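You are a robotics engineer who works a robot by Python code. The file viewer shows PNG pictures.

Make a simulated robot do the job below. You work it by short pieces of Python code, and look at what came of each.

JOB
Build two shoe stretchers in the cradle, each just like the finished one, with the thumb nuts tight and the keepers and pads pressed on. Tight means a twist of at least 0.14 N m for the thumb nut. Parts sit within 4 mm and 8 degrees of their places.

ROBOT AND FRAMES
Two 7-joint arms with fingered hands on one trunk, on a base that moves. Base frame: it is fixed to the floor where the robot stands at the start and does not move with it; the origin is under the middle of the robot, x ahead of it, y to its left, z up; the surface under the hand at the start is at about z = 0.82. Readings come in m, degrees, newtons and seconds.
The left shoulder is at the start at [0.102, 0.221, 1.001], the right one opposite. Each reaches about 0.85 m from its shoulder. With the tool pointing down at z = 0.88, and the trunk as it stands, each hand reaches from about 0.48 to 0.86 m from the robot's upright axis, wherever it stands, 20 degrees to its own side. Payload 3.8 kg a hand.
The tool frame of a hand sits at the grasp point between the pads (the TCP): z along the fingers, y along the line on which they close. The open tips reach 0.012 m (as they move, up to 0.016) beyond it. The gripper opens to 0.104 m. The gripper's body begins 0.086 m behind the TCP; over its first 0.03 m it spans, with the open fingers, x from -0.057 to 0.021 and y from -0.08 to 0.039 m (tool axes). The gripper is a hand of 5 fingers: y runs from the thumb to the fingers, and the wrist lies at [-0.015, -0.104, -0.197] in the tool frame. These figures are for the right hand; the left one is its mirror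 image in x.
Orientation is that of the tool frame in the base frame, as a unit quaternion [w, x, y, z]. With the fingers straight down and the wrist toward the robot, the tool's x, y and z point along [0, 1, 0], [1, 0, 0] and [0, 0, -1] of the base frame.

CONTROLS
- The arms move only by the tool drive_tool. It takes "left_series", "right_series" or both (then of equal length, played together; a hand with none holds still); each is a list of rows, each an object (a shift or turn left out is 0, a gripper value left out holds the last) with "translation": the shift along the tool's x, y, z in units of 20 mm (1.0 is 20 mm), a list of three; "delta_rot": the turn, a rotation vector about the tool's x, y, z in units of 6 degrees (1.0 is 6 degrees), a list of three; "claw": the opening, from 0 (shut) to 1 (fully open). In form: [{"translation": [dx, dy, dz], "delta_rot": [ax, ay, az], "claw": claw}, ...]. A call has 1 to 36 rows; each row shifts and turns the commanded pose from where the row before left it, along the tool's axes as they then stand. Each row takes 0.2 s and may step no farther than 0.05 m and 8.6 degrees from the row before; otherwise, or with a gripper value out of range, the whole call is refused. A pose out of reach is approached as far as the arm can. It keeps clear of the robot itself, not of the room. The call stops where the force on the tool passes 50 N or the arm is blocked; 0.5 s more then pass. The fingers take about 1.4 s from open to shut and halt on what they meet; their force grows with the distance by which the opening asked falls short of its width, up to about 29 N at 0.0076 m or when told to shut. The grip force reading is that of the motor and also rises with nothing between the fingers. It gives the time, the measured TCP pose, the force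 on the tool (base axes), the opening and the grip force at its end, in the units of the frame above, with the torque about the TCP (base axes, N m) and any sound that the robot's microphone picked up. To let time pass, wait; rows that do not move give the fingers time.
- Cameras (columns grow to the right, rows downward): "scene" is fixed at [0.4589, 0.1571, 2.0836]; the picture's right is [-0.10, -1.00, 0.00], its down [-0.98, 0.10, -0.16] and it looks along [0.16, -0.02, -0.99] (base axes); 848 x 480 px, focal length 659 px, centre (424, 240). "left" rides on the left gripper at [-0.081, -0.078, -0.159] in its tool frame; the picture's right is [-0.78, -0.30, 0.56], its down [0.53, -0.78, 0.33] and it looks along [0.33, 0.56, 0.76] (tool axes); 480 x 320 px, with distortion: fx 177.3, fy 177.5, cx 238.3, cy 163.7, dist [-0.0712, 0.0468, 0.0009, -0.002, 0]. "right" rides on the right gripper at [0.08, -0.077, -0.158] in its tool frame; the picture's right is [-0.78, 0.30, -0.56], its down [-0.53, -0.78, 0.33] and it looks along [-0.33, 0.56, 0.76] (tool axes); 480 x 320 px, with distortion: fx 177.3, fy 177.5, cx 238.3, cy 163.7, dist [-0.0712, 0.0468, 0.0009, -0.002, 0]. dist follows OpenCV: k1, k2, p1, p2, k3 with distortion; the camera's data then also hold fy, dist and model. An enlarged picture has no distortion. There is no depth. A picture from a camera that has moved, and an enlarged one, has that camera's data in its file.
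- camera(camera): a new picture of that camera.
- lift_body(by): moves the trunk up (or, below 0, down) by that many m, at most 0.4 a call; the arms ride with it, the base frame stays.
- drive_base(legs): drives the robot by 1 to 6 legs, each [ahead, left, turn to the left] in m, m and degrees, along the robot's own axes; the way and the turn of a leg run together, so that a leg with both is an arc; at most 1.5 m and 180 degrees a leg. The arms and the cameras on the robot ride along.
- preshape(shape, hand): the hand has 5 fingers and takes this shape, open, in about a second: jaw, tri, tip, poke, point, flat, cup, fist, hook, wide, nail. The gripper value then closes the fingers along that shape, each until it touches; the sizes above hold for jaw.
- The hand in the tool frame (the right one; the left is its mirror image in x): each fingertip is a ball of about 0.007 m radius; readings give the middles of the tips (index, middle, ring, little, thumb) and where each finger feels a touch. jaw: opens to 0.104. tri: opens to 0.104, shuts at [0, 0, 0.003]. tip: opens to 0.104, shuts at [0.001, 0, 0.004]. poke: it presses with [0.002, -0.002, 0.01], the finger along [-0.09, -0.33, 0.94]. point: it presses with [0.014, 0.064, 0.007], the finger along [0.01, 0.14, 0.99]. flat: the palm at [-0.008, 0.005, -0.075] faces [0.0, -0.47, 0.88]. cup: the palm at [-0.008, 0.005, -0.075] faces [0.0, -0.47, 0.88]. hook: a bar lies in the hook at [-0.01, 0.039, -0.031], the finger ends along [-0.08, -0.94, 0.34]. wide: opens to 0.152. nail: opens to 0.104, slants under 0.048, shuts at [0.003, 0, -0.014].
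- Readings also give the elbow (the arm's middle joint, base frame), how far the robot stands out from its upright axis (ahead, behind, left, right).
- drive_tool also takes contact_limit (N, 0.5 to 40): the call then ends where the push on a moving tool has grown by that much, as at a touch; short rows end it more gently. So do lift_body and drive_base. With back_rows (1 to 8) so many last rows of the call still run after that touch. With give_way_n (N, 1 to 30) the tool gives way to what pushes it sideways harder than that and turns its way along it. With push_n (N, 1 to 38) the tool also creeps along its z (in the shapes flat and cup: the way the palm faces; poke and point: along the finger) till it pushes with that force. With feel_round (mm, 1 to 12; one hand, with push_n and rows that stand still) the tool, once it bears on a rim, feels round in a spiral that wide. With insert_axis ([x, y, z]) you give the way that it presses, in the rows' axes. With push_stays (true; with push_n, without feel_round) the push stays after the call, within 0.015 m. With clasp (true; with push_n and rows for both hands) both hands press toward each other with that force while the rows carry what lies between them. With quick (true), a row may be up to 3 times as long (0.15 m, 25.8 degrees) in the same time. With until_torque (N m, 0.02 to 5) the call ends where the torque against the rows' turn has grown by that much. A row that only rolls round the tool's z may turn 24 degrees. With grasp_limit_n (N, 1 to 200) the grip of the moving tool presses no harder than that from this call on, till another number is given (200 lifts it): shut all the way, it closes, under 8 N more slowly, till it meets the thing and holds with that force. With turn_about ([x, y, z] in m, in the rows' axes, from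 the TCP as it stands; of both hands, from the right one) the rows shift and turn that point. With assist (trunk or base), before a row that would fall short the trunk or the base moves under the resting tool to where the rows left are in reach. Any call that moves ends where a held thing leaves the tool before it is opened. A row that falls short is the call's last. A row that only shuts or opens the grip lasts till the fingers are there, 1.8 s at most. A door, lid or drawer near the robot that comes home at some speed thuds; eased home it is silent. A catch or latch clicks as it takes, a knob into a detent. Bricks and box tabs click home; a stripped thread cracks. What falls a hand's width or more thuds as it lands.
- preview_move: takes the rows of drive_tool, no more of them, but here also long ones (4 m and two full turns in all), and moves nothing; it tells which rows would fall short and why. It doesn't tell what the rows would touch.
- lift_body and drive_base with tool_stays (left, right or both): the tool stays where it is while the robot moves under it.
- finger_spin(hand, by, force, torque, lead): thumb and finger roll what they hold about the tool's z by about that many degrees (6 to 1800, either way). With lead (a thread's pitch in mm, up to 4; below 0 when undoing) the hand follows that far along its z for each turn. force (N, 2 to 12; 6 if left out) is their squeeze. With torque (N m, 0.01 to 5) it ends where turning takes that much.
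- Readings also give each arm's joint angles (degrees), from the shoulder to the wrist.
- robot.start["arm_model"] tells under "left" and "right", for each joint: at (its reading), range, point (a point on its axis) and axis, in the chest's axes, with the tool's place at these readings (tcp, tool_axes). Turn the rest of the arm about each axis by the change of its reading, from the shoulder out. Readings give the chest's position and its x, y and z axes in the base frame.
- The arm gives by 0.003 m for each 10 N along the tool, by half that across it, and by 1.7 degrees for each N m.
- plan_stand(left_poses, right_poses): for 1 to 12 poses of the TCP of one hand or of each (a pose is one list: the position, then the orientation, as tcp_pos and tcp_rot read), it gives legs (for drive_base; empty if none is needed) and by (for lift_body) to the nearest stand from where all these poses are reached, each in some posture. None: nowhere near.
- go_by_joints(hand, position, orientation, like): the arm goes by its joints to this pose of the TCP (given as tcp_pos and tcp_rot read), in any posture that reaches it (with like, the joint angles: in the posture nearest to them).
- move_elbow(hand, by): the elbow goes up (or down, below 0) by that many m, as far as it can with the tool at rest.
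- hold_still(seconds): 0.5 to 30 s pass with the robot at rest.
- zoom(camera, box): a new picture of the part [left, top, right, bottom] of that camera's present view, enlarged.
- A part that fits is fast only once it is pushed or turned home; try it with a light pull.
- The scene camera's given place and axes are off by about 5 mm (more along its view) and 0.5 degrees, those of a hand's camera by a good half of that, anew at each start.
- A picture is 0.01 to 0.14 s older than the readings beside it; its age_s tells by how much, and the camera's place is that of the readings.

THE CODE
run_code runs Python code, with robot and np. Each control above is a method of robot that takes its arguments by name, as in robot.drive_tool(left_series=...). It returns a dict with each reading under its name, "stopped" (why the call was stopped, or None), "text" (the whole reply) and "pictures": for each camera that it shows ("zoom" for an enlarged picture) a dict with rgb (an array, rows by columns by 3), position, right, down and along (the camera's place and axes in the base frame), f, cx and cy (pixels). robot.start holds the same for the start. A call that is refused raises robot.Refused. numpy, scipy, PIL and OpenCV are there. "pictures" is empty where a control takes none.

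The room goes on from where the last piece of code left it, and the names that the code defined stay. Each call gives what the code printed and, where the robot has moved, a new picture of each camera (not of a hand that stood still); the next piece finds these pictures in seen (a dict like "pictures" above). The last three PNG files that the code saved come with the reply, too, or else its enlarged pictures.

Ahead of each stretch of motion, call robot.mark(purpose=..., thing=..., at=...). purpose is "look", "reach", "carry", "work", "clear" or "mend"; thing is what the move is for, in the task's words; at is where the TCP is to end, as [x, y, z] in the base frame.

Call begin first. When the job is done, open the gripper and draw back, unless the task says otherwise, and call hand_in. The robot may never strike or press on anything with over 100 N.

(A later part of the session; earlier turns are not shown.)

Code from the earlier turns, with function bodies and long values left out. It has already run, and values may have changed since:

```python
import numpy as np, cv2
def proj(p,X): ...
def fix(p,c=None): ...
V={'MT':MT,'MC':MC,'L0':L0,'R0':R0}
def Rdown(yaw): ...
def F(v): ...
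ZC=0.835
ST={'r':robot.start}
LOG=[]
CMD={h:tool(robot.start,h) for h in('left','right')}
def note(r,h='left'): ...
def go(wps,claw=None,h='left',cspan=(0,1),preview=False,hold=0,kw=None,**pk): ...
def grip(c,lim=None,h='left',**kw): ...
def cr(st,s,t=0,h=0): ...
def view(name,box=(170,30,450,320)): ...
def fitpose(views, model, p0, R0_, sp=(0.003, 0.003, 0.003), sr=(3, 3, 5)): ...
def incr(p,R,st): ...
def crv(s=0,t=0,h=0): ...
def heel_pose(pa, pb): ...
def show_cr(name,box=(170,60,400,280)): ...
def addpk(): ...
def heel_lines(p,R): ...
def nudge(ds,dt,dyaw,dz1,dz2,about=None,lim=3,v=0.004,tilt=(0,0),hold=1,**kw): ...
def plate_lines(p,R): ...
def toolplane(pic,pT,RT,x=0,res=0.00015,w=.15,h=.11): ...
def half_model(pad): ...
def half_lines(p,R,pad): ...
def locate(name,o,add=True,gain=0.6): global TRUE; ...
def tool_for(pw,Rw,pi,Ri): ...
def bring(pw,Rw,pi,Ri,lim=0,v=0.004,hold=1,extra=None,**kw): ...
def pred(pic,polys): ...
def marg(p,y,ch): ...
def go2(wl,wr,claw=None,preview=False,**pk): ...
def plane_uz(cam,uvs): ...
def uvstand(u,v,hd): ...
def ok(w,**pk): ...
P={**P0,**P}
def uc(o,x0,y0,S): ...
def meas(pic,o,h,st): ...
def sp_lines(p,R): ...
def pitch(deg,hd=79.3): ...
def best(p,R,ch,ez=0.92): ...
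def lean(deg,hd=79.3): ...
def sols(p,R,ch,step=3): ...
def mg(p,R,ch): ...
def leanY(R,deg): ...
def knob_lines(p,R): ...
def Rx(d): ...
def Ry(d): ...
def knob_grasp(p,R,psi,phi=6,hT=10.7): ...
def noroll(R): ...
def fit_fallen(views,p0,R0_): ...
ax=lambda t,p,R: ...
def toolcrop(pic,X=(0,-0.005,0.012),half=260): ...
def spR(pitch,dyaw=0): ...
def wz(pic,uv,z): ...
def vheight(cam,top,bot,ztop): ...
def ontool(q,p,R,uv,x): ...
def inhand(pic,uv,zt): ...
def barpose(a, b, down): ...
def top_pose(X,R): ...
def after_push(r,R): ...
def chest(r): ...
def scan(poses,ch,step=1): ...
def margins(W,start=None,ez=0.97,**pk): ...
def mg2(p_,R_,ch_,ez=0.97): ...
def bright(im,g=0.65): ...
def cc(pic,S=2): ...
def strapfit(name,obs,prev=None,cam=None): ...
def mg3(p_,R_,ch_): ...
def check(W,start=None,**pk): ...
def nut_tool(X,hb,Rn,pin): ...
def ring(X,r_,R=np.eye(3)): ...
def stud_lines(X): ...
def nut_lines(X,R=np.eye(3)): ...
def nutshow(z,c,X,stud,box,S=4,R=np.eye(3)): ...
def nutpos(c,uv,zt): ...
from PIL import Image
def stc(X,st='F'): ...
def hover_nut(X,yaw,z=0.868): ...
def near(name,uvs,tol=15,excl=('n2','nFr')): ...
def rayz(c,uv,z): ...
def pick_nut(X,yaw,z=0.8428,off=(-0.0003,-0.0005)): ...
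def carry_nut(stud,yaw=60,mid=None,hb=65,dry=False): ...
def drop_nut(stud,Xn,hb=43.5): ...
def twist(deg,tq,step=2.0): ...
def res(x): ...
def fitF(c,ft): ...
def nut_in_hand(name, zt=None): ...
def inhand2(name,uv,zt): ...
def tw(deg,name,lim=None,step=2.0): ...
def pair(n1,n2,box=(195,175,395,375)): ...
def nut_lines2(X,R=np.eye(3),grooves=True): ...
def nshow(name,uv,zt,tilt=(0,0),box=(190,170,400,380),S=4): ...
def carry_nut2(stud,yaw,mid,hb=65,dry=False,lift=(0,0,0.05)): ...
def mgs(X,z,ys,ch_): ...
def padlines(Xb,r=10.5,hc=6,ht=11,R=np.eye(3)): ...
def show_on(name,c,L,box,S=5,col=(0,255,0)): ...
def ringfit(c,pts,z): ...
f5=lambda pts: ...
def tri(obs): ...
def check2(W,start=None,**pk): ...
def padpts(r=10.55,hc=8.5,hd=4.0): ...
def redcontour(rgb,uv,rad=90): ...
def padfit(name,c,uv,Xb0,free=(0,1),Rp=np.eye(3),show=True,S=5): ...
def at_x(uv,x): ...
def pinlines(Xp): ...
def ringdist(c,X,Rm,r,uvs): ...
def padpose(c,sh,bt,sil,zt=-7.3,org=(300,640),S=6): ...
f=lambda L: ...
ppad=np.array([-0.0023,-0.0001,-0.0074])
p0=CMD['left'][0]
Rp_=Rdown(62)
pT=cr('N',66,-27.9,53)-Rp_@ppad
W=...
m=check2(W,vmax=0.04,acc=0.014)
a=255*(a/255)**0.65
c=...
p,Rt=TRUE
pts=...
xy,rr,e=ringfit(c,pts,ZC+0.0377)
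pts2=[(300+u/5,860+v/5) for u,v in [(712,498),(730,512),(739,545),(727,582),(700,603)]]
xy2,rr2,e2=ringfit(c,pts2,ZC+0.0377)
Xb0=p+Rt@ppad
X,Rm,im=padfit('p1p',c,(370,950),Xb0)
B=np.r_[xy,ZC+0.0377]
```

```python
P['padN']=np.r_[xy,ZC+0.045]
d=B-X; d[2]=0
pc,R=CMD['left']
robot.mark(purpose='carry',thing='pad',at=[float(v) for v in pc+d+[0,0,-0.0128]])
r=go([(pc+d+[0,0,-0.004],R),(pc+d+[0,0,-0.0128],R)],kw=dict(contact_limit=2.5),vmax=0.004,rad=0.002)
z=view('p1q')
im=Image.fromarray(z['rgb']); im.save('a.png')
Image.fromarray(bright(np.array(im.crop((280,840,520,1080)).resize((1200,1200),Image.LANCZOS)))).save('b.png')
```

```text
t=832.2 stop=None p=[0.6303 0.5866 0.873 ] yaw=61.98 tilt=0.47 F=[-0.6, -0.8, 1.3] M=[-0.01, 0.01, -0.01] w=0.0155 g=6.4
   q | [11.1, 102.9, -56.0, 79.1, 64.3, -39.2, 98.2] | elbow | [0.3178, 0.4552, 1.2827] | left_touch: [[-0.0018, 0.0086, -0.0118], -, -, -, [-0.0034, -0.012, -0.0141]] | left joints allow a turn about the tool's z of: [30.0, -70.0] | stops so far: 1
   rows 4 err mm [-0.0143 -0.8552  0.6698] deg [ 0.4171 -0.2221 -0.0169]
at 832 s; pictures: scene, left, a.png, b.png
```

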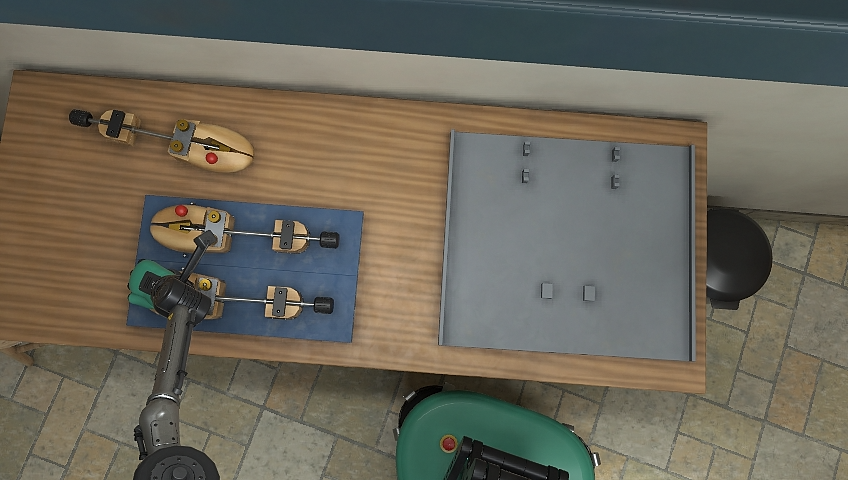

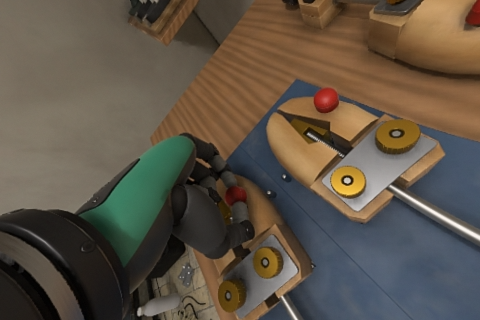

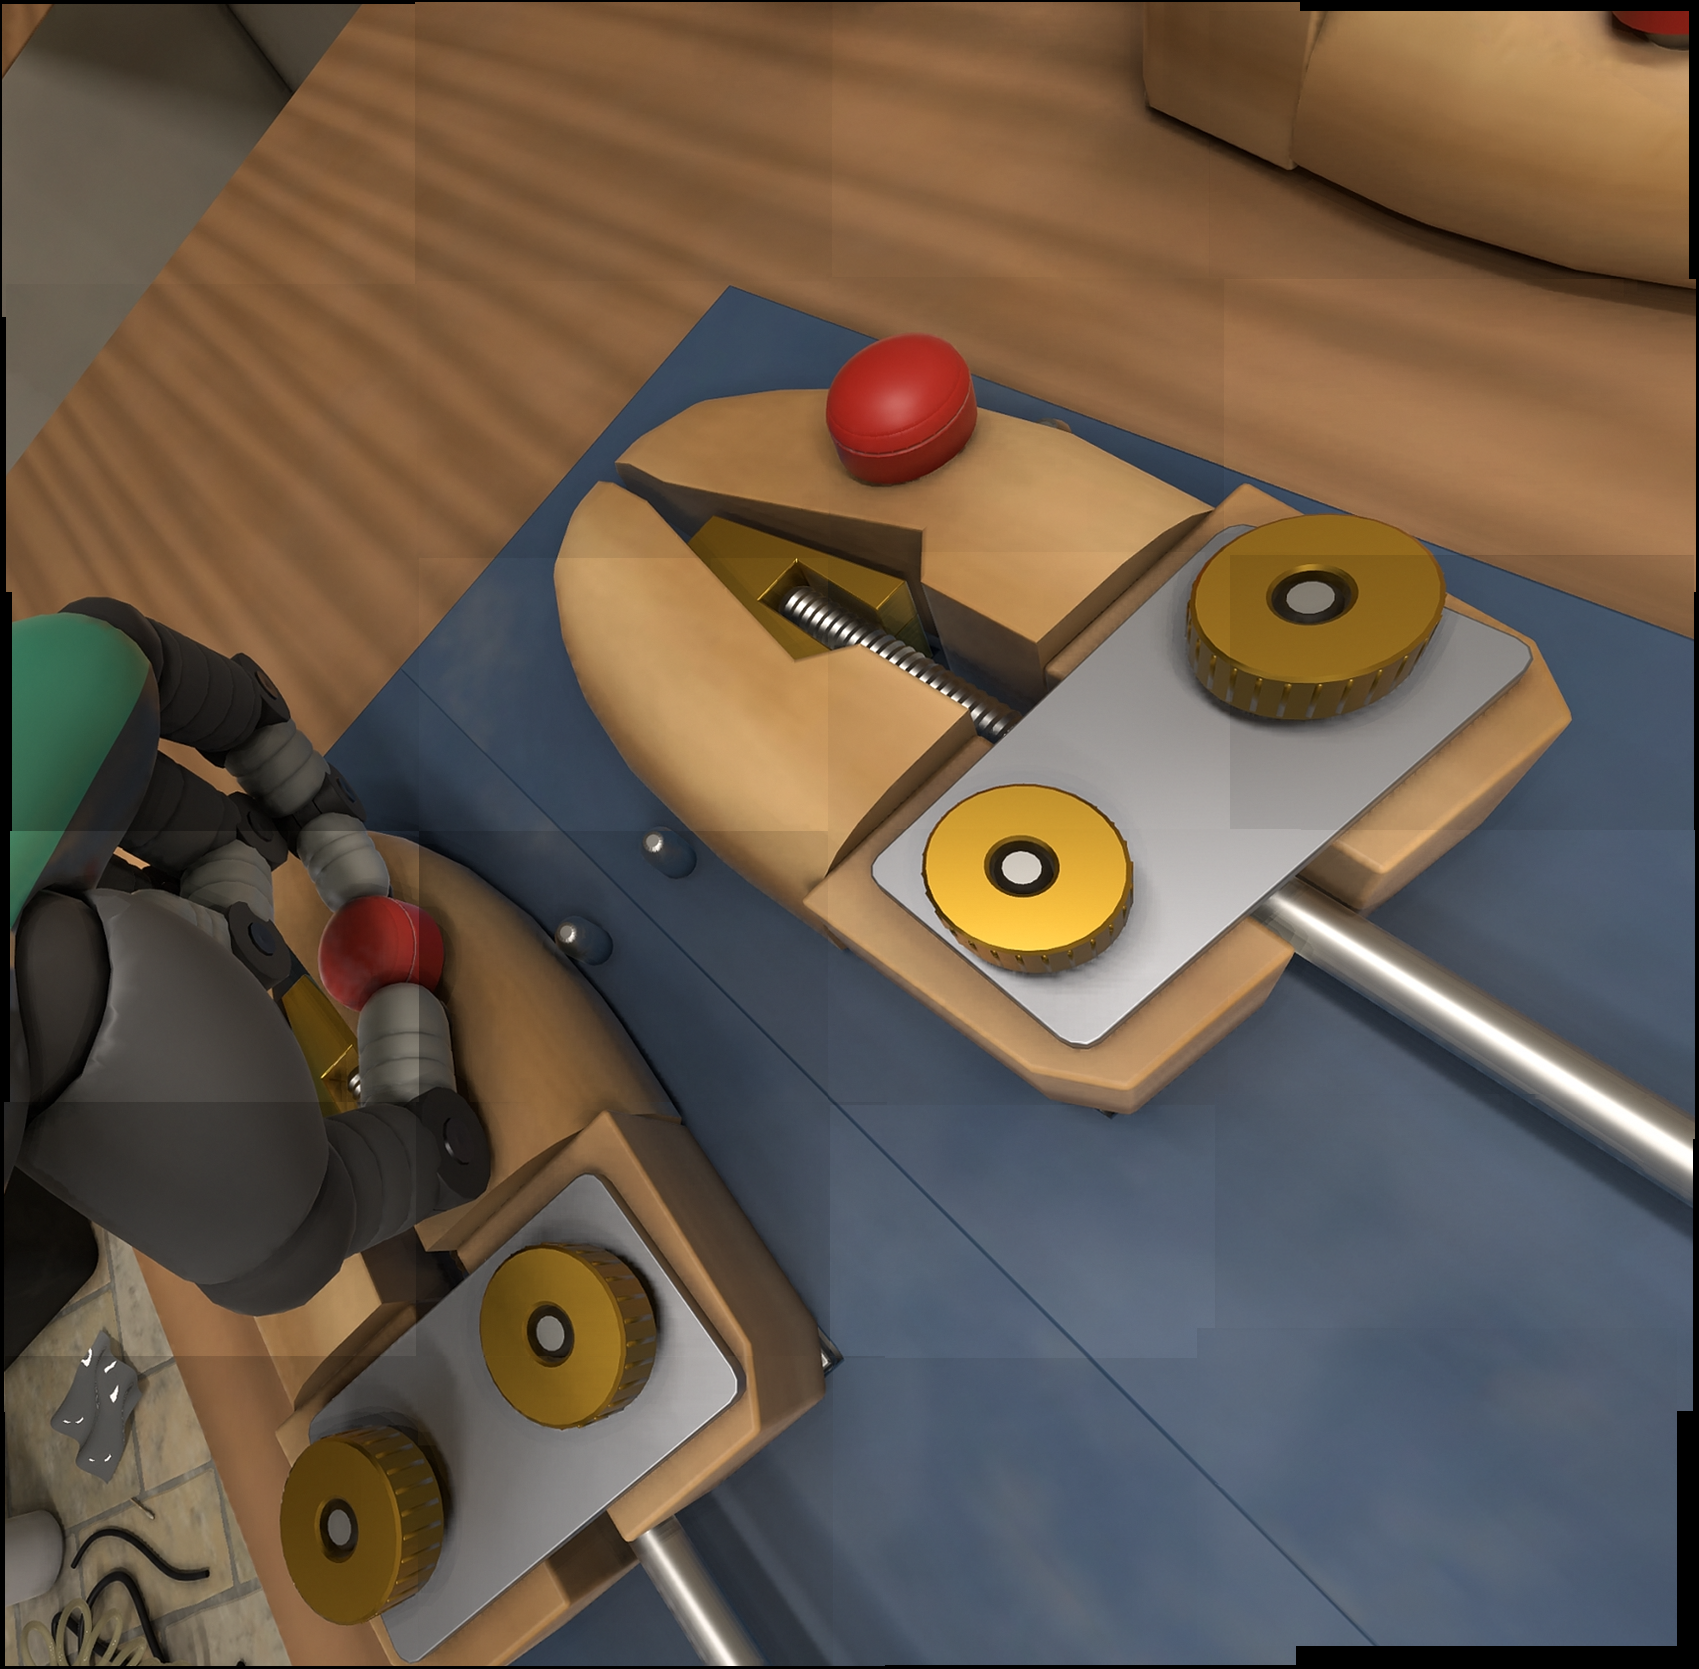

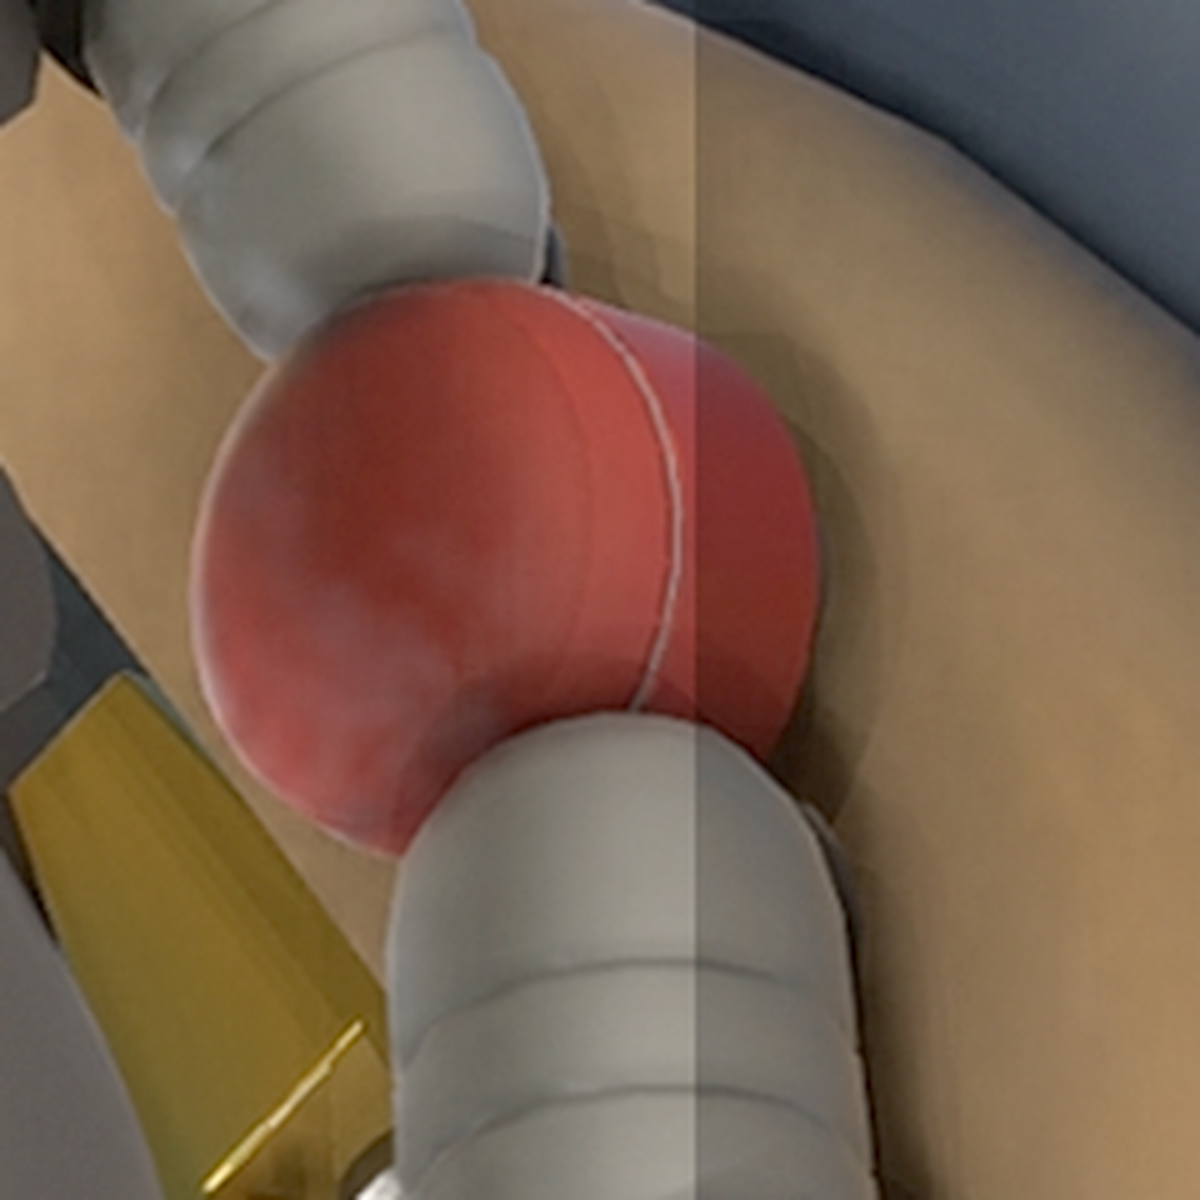

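```python
c=locate('p1q',{'cFL':(730,286),'post1':(654,843),'post2':(567,934),'nFr':(1310,596),'nFl':(1021,867),'sNr':(550,1333),'sNl':(339,1527)},add=False,gain=0)
p,Rt=TRUE
X,Rm,im=padfit('p1q',c,(370,950),p+Rt@ppad); print('pad in tool',Rt.T@(X-p)*1000,stc(X,'N'),'pin',stc(P['padN'],'N'),'tcp',stc(p,'N'))
Image.fromarray(im).save('b.png')
print(ST['r']['left_fingertips'])
for l in LOG[-22:]:
    print(l.get('clock'),l.get('left_tcp_pos'),l.get('left_force'),l.get('left_gripper_width'),l.get('stopped'),l.get('left_fingertips')[0],l.get('left_fingertips')[4],l.get('left_touch'))
```

```text
pnp res [-1.3, 0.1, 0.2, -2.0, 1.6, -2.3, -0.5, 0.4, 2.7, 2.7, -2.6, -2.0, 0.1, 1.2] d [ 0.27    0.0122 -0.4464] [ 0.1722 -0.0613  0.0376]
  vision tcp [0.6299 0.5873 0.8735] yaw 61.91 minus cmd [-0.4373 -0.1361  1.1208] [ 0.5908 -0.0608 -0.0849] minus reading [-0.423   0.7191  0.451 ]
padfit [-0.26 -0.3 ] median res 1.90 inliers 0.33
pad in tool [-2.2104 -0.486  -7.4034] [ 66.3 -27.8  41.3] pin [ 66.3 -27.6  45. ] tcp [ 67.5 -25.8  33.9]
[[-0.0025, 0.0143, -0.0143], [0.0073, -0.0024, -0.0579], [0.0252, -0.0039, -0.0654], [0.0367, -0.0059, -0.0708], [-0.0039, -0.0165, -0.0151]]
789.7 [0.5694, 0.5299, 0.8948] [0.3, -0.5, -0.5] 0.0276 None [-0.0003, 0.0225, 0.0042] [0.0, -0.0228, 0.0031] None
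790.8 [0.5699, 0.5302, 0.9394] [0.6, -0.4, -0.1] 0.0273 None [-0.0003, 0.0225, 0.0042] [0.0, -0.0228, 0.0031] None
791.7 [0.5705, 0.5295, 0.9391] [0.6, -0.4, 0.3] 0.0979 None [-0.0001, 0.0564, 0.0026] [0.0, -0.0579, 0.0024] None
796.4 [0.6677, -0.2615, 0.8453] [0.5, -0.2, -0.7] 0.0331 None [-0.0027, 0.0229, -0.0145] [-0.0018, -0.024, -0.0149] None
797.7 [0.6688, -0.2623, 0.821] [0.1, -0.6, 1.2] 0.0333 None [-0.0027, 0.0229, -0.0145] [-0.0018, -0.024, -0.0149] [[-0.0057, 0.0183, -0.0077], None, None, None, None]
798.8 [0.669, -0.2606, 0.8198] [0.9, -0.5, 0.8] 0.0195 None [-0.0028, 0.0152, -0.0141] [-0.0016, -0.0181, -0.0147] [[-0.0036, 0.0122, -0.0112], None, None, None, [-0.0018, -0.0127, -0.0142]]
799.9 [0.6669, -0.2597, 0.8404] [0.4, 0.6, -0.4] 0.0152 None [-0.0022, 0.0142, -0.0128] [-0.003, -0.0163, -0.0154] [[-0.0028, 0.0108, -0.0148], None, None, None, [-0.0028, -0.0115, -0.0151]]
805.3 [0.7485, 0.5642, 0.8866] [-1.1, -0.3, 0.6] 0.0158 None [-0.0037, 0.0147, -0.0143] [-0.003, -0.0163, -0.0154] [[-0.0029, 0.0096, -0.0133], None, None, None, [-0.0028, -0.0105, -0.0147]]
806.2 [0.7524, 0.5634, 0.8793] [0.0, -0.4, -0.2] 0.0158 None [-0.0037, 0.0147, -0.0143] [-0.003, -0.0163, -0.0154] [[-0.0033, 0.0102, -0.0137], None, None, None, [-0.003, -0.0098, -0.0156]]
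808.2 [0.751, 0.5637, 0.8733] [0.4, 0.3, 1.3] 0.0159 stopped in row 6 (left hand): the force on the tool changed by as much as was asked; the commanded pose now lies on the row's line, as far along as the tool got [-0.0037, 0.0147, -0.0143] [-0.003, -0.0163, -0.0154] [[-0.0028, 0.0101, -0.0145], None, None, None, [-0.0037, -0.0106, -0.015]]
809.3 [0.751, 0.5636, 0.873] [0.4, -0.3, 3.9] 0.0161 None [-0.0037, 0.0147, -0.0143] [-0.0024, -0.0164, -0.016] [[-0.0032, 0.0102, -0.014], None, None, None, [-0.0031, -0.0141, -0.0134]]
811.0 [0.7512, 0.5652, 0.8752] [0.8, 2.5, 3.3] 0.0301 None [-0.0019, 0.0211, -0.0145] [-0.002, -0.0226, -0.0161] [None, None, None, None, [-0.0015, -0.0268, -0.0091]]
812.0 [0.7516, 0.5633, 0.8891] [-0.6, 0.0, 0.7] 0.0287 None [-0.0019, 0.0211, -0.0145] [-0.0022, -0.0235, -0.015] None
813.9 [0.7517, 0.5633, 0.8888] [0.6, 0.0, 0.9] 0.0002 None [-0.0039, 0.0044, -0.014] [-0.0027, -0.0072, -0.015] None
815.2 [0.7533, 0.5637, 0.8869] [-0.2, -0.3, 2.2] 0.0002 stopped in row 3 (left hand): the force on the tool changed by as much as was asked; the commanded pose now lies on the row's line, as far along as the tool got [-0.0041, 0.0029, -0.0135] [-0.0021, -0.0061, -0.0165] None
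816.9 [0.7523, 0.5648, 0.8839] [-1.7, -1.6, 21.1] 0.0002 None [-0.0046, 0.0025, -0.0144] [-0.0023, -0.0074, -0.0174] None
821.4 [0.5283, -0.1199, 0.8357] [0.3, 0.6, 0.5] 0.0311 None [-0.0019, 0.0224, -0.0128] [-0.0017, -0.0238, -0.0147] None
822.4 [0.5276, -0.1177, 0.822] [0.4, 0.3, 0.9] 0.031 None [-0.0021, 0.0228, -0.0139] [-0.0017, -0.0238, -0.0147] [[-0.006, 0.0186, -0.0057], None, None, None, None]
824.7 [0.528, -0.1189, 0.8211] [0.3, 0.7, 1.9] 0.0162 None [-0.0028, 0.0151, -0.0138] [-0.0032, -0.0171, -0.0141] [[-0.0034, 0.0107, -0.01], None, None, None, [-0.003, -0.0117, -0.0125]]
825.8 [0.528, -0.1185, 0.8407] [0.5, 0.1, 0.4] 0.016 None [-0.0028, 0.0151, -0.0138] [-0.0033, -0.0158, -0.0156] [[-0.0021, 0.0102, -0.0124], None, None, None, [-0.0041, -0.0111, -0.0129]]
830.9 [0.6296, 0.5867, 0.8862] [0.4, 0.2, 1.0] 0.0155 None [-0.0028, 0.0151, -0.0138] [-0.0016, -0.0167, -0.0151] [[-0.0032, 0.0102, -0.0135], None, None, None, [-0.0015, -0.011, -0.0136]]
832.2 [0.6303, 0.5866, 0.873] [-0.6, -0.8, 1.3] 0.0155 None [-0.0025, 0.0143, -0.0143] [-0.0039, -0.0165, -0.0151] [[-0.0018, 0.0086, -0.0118], None, None, None, [-0.0034, -0.012, -0.0141]]
at 832 s; pictures: b.png
```

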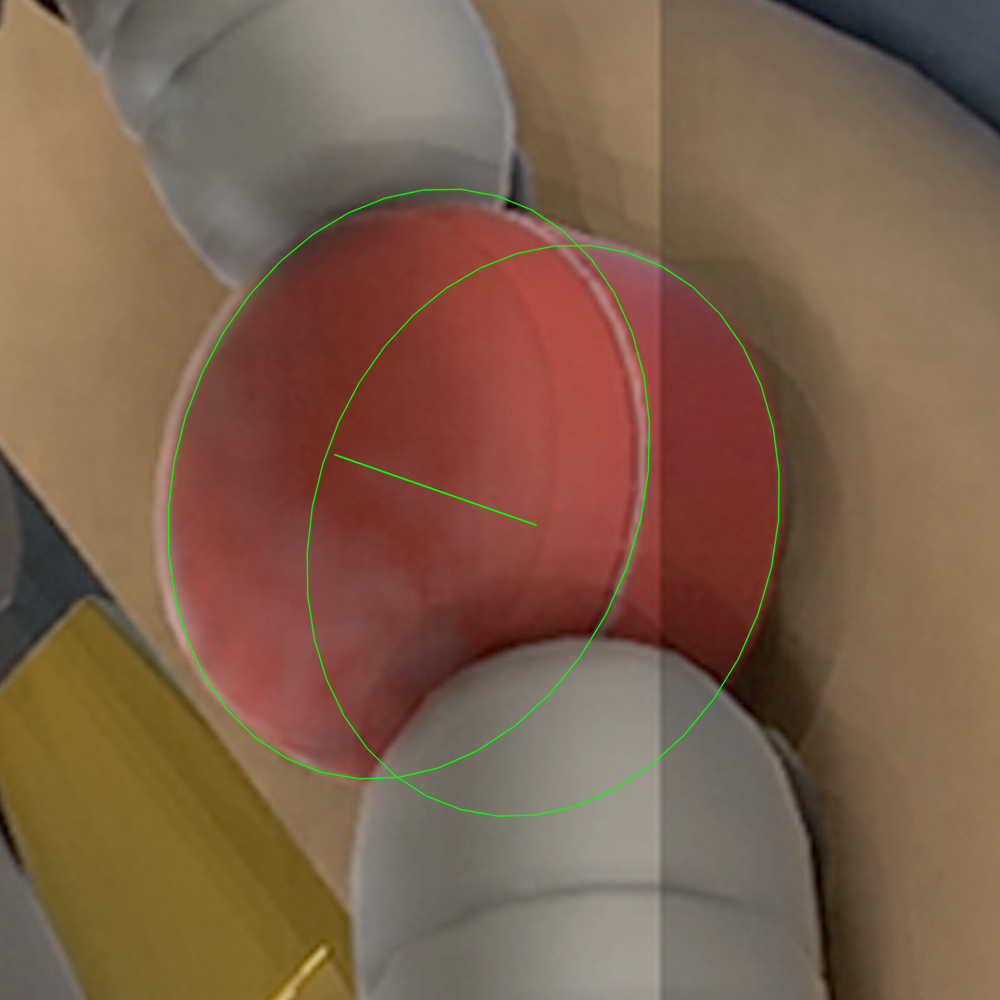

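```python
pc,R=CMD['left']
robot.mark(purpose='work',thing='pad',at=[float(v) for v in pc+[0,0,0.0125]])
r=go([(pc+[0,0,0.002],R)],claw=0.27,hold=3,cspan=(0,0.5),vmax=0.002)
print(r['text'].split('\n')[-1], [l for l in r['text'].split('\n') if 'heard' in l])
if r['stopped'] is None and r['left_gripper_width']>0.024:
    p2=pc+R@np.array([0.0014,0.0004,0])+[0,0,0.0175]
    r=go([(pc+[0,0,0.013],R),(p2,R)],vmax=0.008,rad=0.003)
    z=view('p1r')
    im=Image.fromarray(z['rgb']); im.save('a.png')
    Image.fromarray(bright(np.array(im.crop((280,840,560,1120)).resize((1120,1120),Image.LANCZOS)))).save('b.png')
```

```text
t=833.5 stop=None p=[0.6307 0.5878 0.876 ] yaw=62.09 tilt=0.11 F=[1.3, 0.4, -0.2] M=[-0.01, 0.01, -0.04] w=0.0285 g=0.0
   q | [11.2, 103.1, -56.2, 78.8, 65.7, -38.8, 97.1] | elbow | [0.3173, 0.4573, 1.2833] | left_mean force: [-0.05, -0.36, -0.04] | right_mean force: [0.08, -0.11, 0.16] | left joints allow a turn about the tool's z of: [30.0, -70.0] | stops so far: 1
   rows 4 err mm [0.3857 0.3448 1.6698] deg [-0.0277 -0.1112  0.0944]
stops so far: 1 []
t=834.5 stop=None p=[0.6288 0.5901 0.89  ] yaw=62.09 tilt=0.11 F=[0.1, 0.8, 0.6] M=[0.03, 0.01, 0.01] w=0.0285 g=0.0
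   q | [11.7, 105.7, -56.6, 80.6, 67.7, -38.9, 96.2] | elbow | [0.3143, 0.4535, 1.2967] | left joints allow a turn about the tool's z of: [30.0, -70.0] | stops so far: 1
   rows 3 err mm [-0.4659  1.6344  0.1698] deg [-0.0277 -0.1112  0.0944]
at 835 s; pictures: scene, left, a.png, b.png
```

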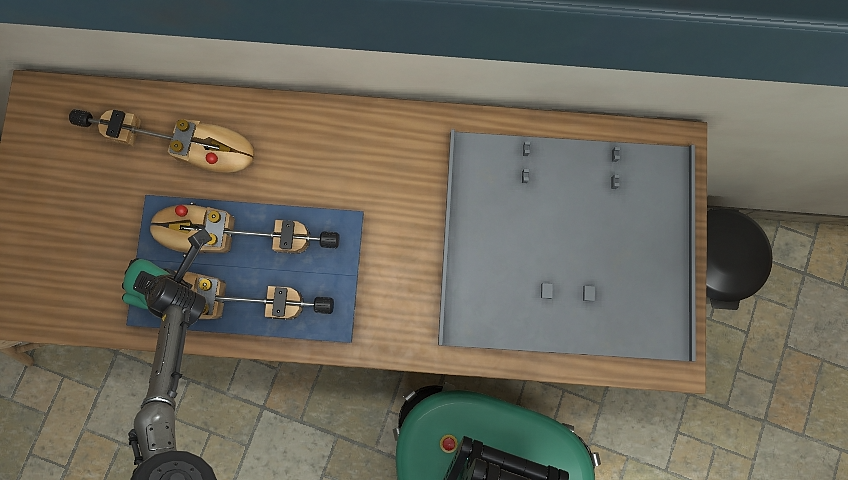

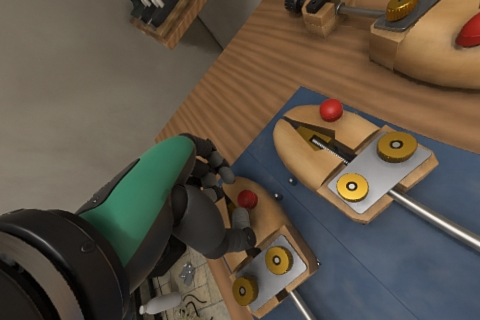

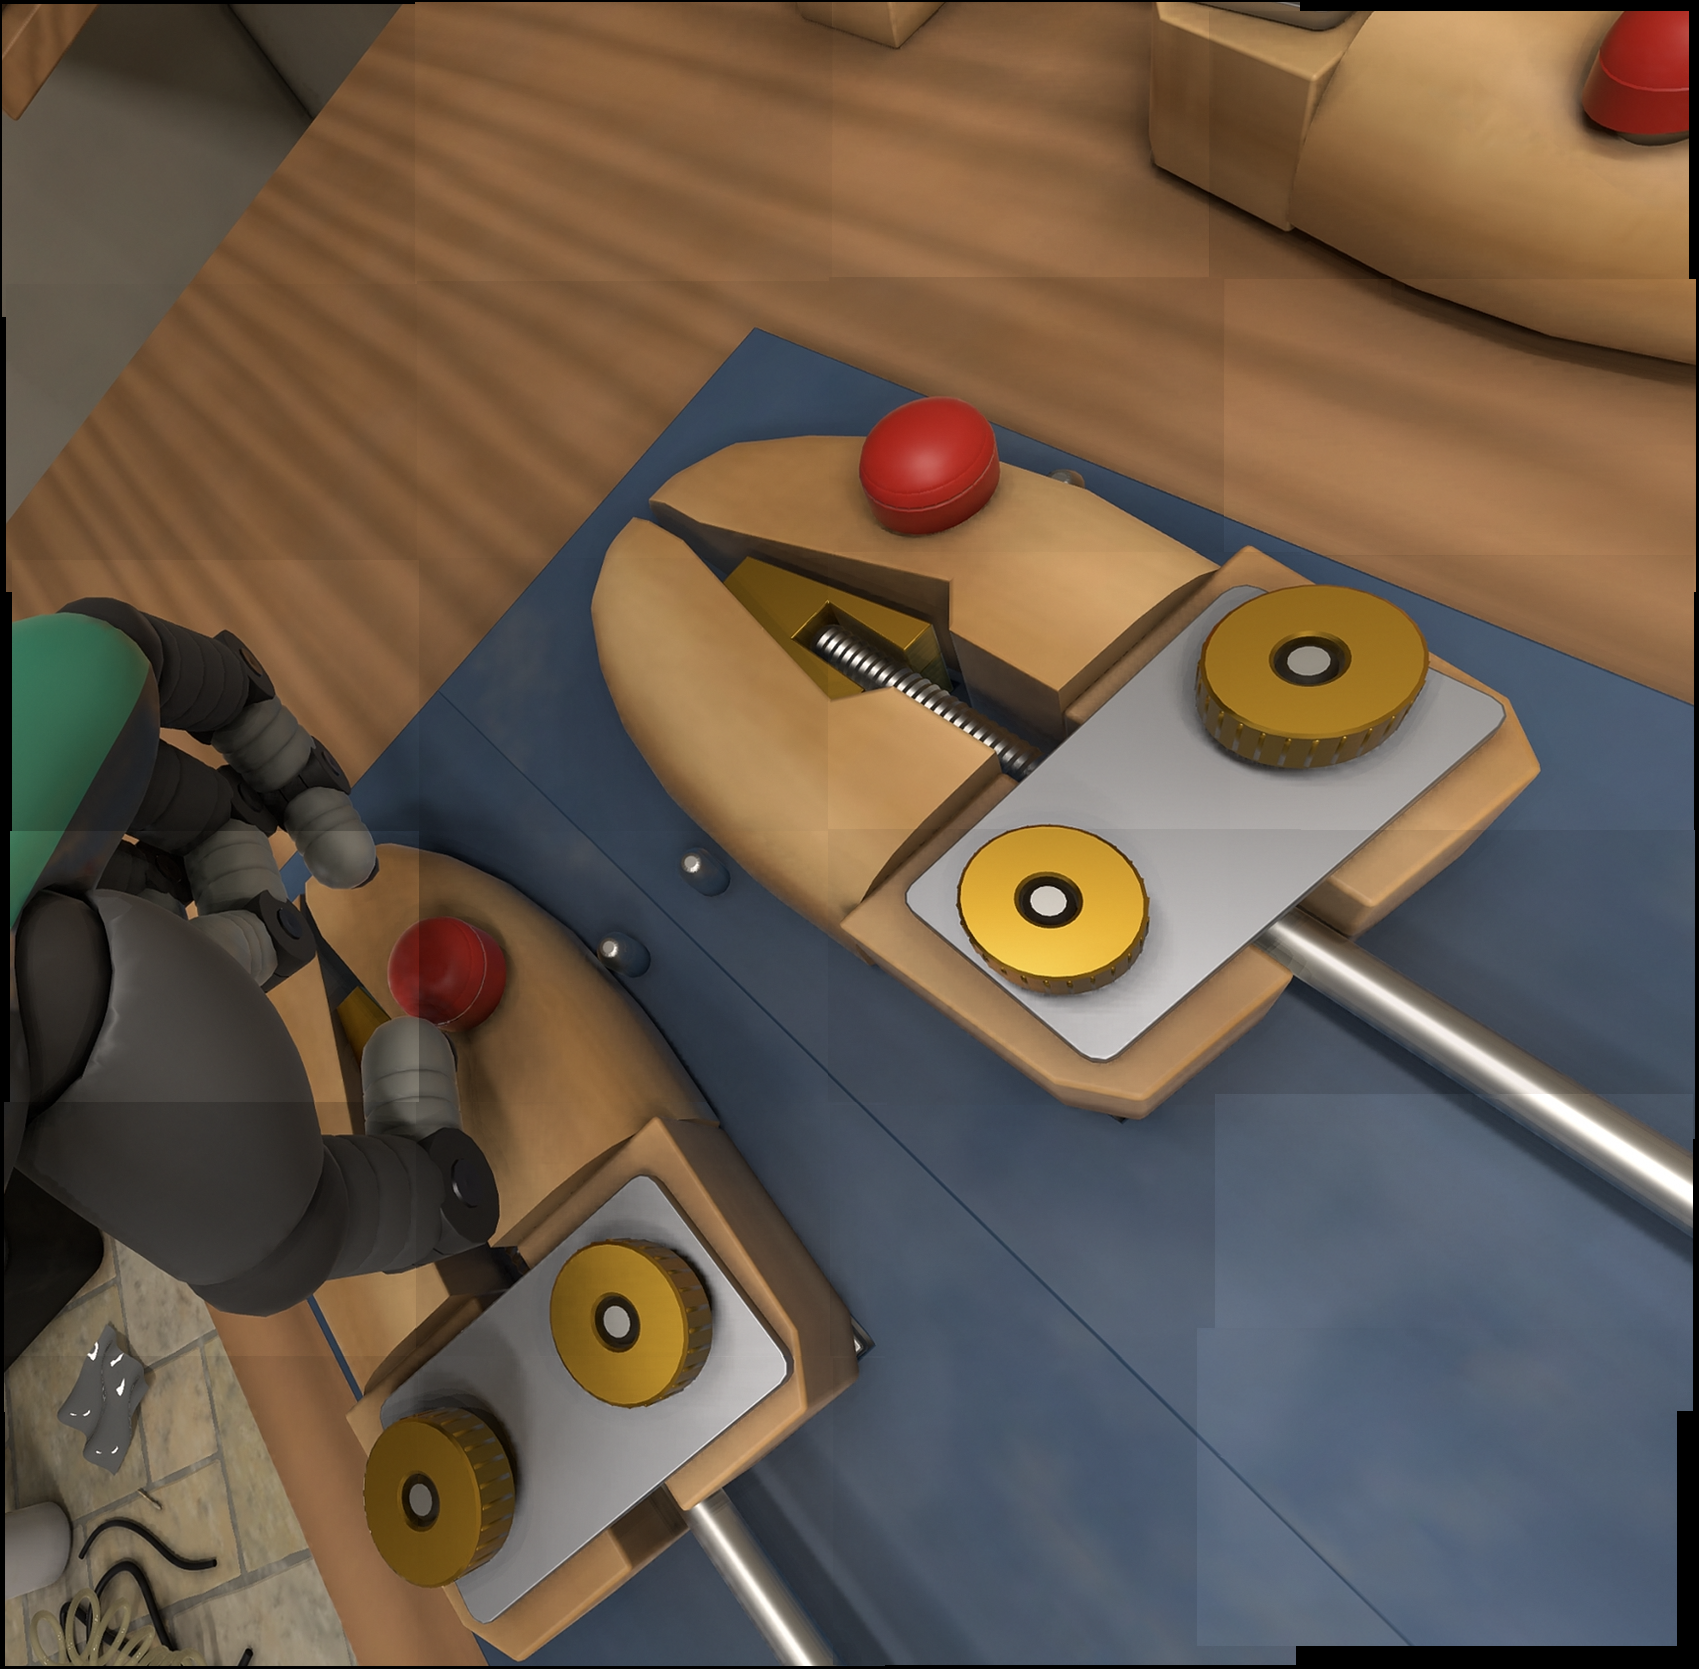

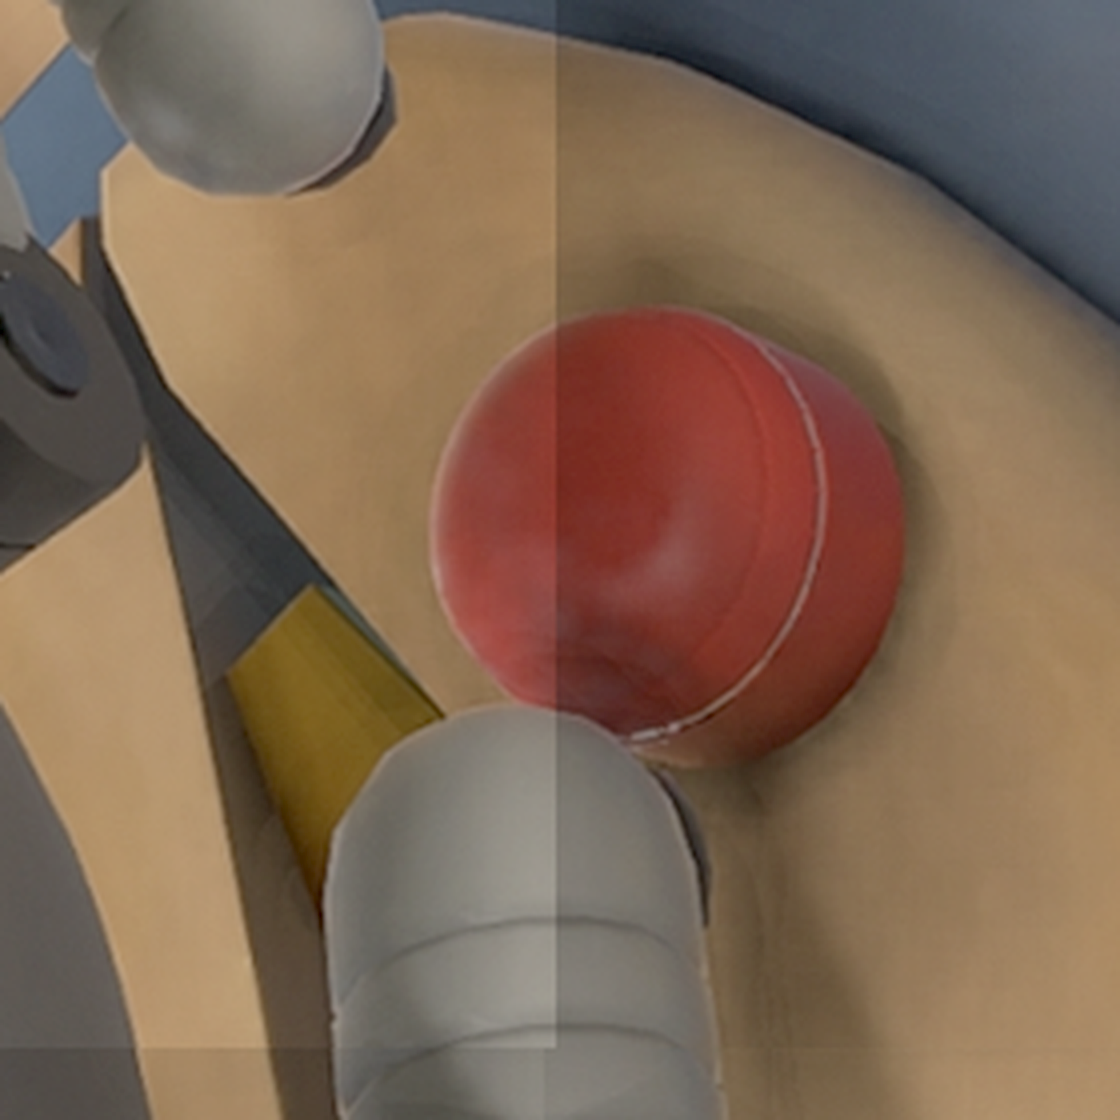

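```python
c=locate('p1r',{'cFL':(755,328),'post1':(692,863),'post2':(610,948),'nFr':(1308,660),'nFl':(1048,901),'sNr':(616,1321),'sNl':(420,1499)},add=False,gain=0)
p,Rt=TRUE
X0=np.r_[P['padN'][:2],ZC+0.039]
for fr in ((2,),(2,3,4),(0,1)):
    X,Rm,im=padfit('p1r',c,(440,965),X0,free=fr); print(stc(X,'N'),'crown in tool',Rt.T@(X+Rm@[0,0,0.0135]-p)*1000)
    if fr==(2,): Image.fromarray(im).save('b.png')
XF,RF_,im=padfit('p1r',c,(930,460),np.r_[P['padF'][:2],ZC+0.0377],free=(0,1)); print('far',stc(XF,'F')); Image.fromarray(im).save('a.png')
print('tcp',stc(p,'N'))
```

```text
pnp res [-1.2, -0.1, -0.2, -1.1, 0.7, -1.4, -0.5, 0.3, 2.4, 2.0, -1.9, -1.6, 0.7, 1.1] d [ 1.7946  0.2388 -0.8813] [ 0.1242 -0.0578 -0.056 ]
  vision tcp [0.6286 0.5884 0.8909] yaw 61.93 minus cmd [-0.6838 -0.0744  1.1186] [ 0.0907 -0.0153 -0.0706] minus reading [-0.2178 -1.7088  0.9488]
padfit [-0.05] median res 1.40 inliers 0.45
[ 66.3 -27.6  39. ] crown in tool [-3.6799 -0.993  -1.0375]
padfit [ 0.7  10.07  5.56] median res 0.78 inliers 0.67
[ 66.3 -27.6  39.7] crown in tool [-5.9376 -2.4599 -1.5185]
padfit [ 0.42 -0.47] median res 1.10 inliers 0.53
[ 65.9 -28.1  39. ] crown in tool [-4.2745 -1.2066 -1.0854]
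padfit [ 2.   -0.62] median res 0.65 inliers 0.63
far [ 65.  -29.4  37.7]
tcp [ 68.3 -24.3  51.4]
at 835 s; pictures: b.png, a.png
```

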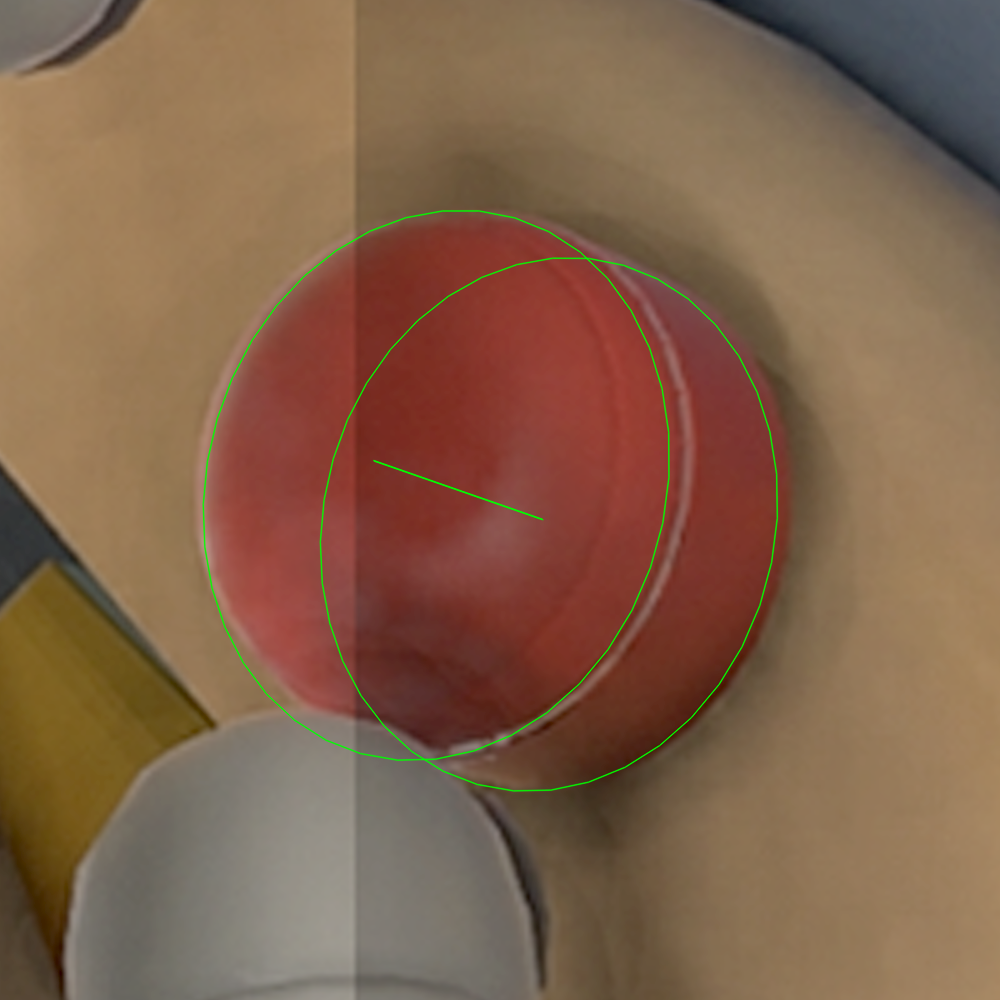

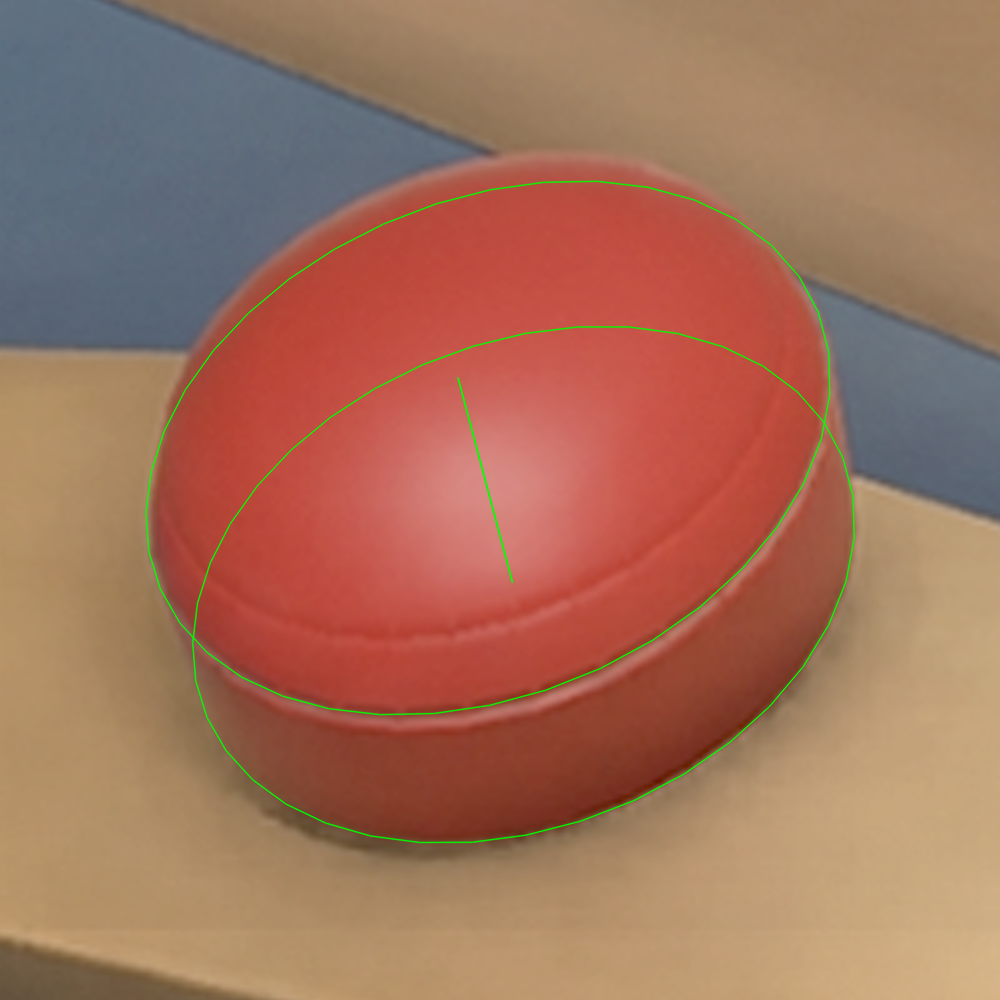

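```python
pc,R=CMD['left']
r=grip(0,20)
r=go([(pc+[0,0,-0.009],R)],kw=dict(contact_limit=3),vmax=0.003)
print([l for l in r['text'].split('\n') if 'heard' in l])
r=robot.drive_tool(left_series=[{}]*8,push_n=22); note(r); after_push(r,R)
print([l for l in r['text'].split('\n') if 'heard' in l]); print(r['left_fingertips'])
z=view('p1s')
im=Image.fromarray(z['rgb']); im.save('a.png')
Image.fromarray(bright(np.array(im.crop((280,840,560,1120)).resize((1120,1120),Image.LANCZOS)))).save('b.png')
```

```text
t=836.2 stop=None p=[0.6291 0.5902 0.89  ] yaw=62.09 tilt=0.11 F=[0.0, -0.4, -0.2] M=[-0.02, 0.02, -0.03] w=0.0 g=11.6
   q | [11.7, 105.7, -56.6, 80.5, 67.7, -38.9, 96.1] | elbow | [0.3143, 0.4535, 1.2967] | left_mean force: [0.07, -0.07, 0.16] | right_mean force: [0.03, 0.08, 0.01] | left joints allow a turn about the tool's z of: [30.0, -70.0] | stops so far: 1
   tips [[-0.0032, 0.005, -0.0131], [0.0082, -0.0039, -0.0469], [-0.0016, -0.009, -0.0147]]
t=837.8 stop=stopped in row 4 (left hand): the force on the tool changed by as much as was asked; the commanded pose now lies on the row's line, as far along as the tool got p=[0.629  0.5885 0.887 ] yaw=62.09 tilt=0.11 F=[0.8, 0.5, 0.9] M=[-0.01, 0.01, 0.01] w=0.0 g=19.7
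   q | [11.6, 104.8, -56.5, 79.8, 67.0, -38.8, 96.4] | elbow | [0.3118, 0.4527, 1.2905] | left joints allow a turn about the tool's z of: [30.0, -70.0] | heard: snap | stops so far: 1 | stopped in row 4 (left hand): the force on the tool changed by as much as was asked; the commanded pose now lies on the row's line, as far along as the tool got
   rows 4 err mm [-0.2659  0.0344  6.1698] deg [-0.0277 -0.1112  0.0944]
['heard: snap']
t=839.6 stop=None p=[0.6299 0.5887 0.8844] yaw=61.99 tilt=1.03 F=[-1.1, 0.4, 22.6] M=[-0.08, -0.04, -0.03] w=0.0 g=20.0
   q | [11.5, 103.9, -56.5, 79.0, 65.8, -38.3, 97.3] | elbow | [0.3172, 0.454, 1.2875] | left_mean force: [-1.33, -0.22, 16.73] | right_mean force: [-0.18, 0.06, 0.09] | left joints allow a turn about the tool's z of: [30.0, -70.0] | stops so far: 1
[]
[[-0.0056, 0.0026, -0.0154], [0.0076, -0.0037, -0.0587], [0.0243, -0.0049, -0.0646], [0.0366, -0.0051, -0.0694], [-0.0027, -0.0069, -0.0169]]
at 840 s; pictures: scene, right, left, a.png, b.png
```

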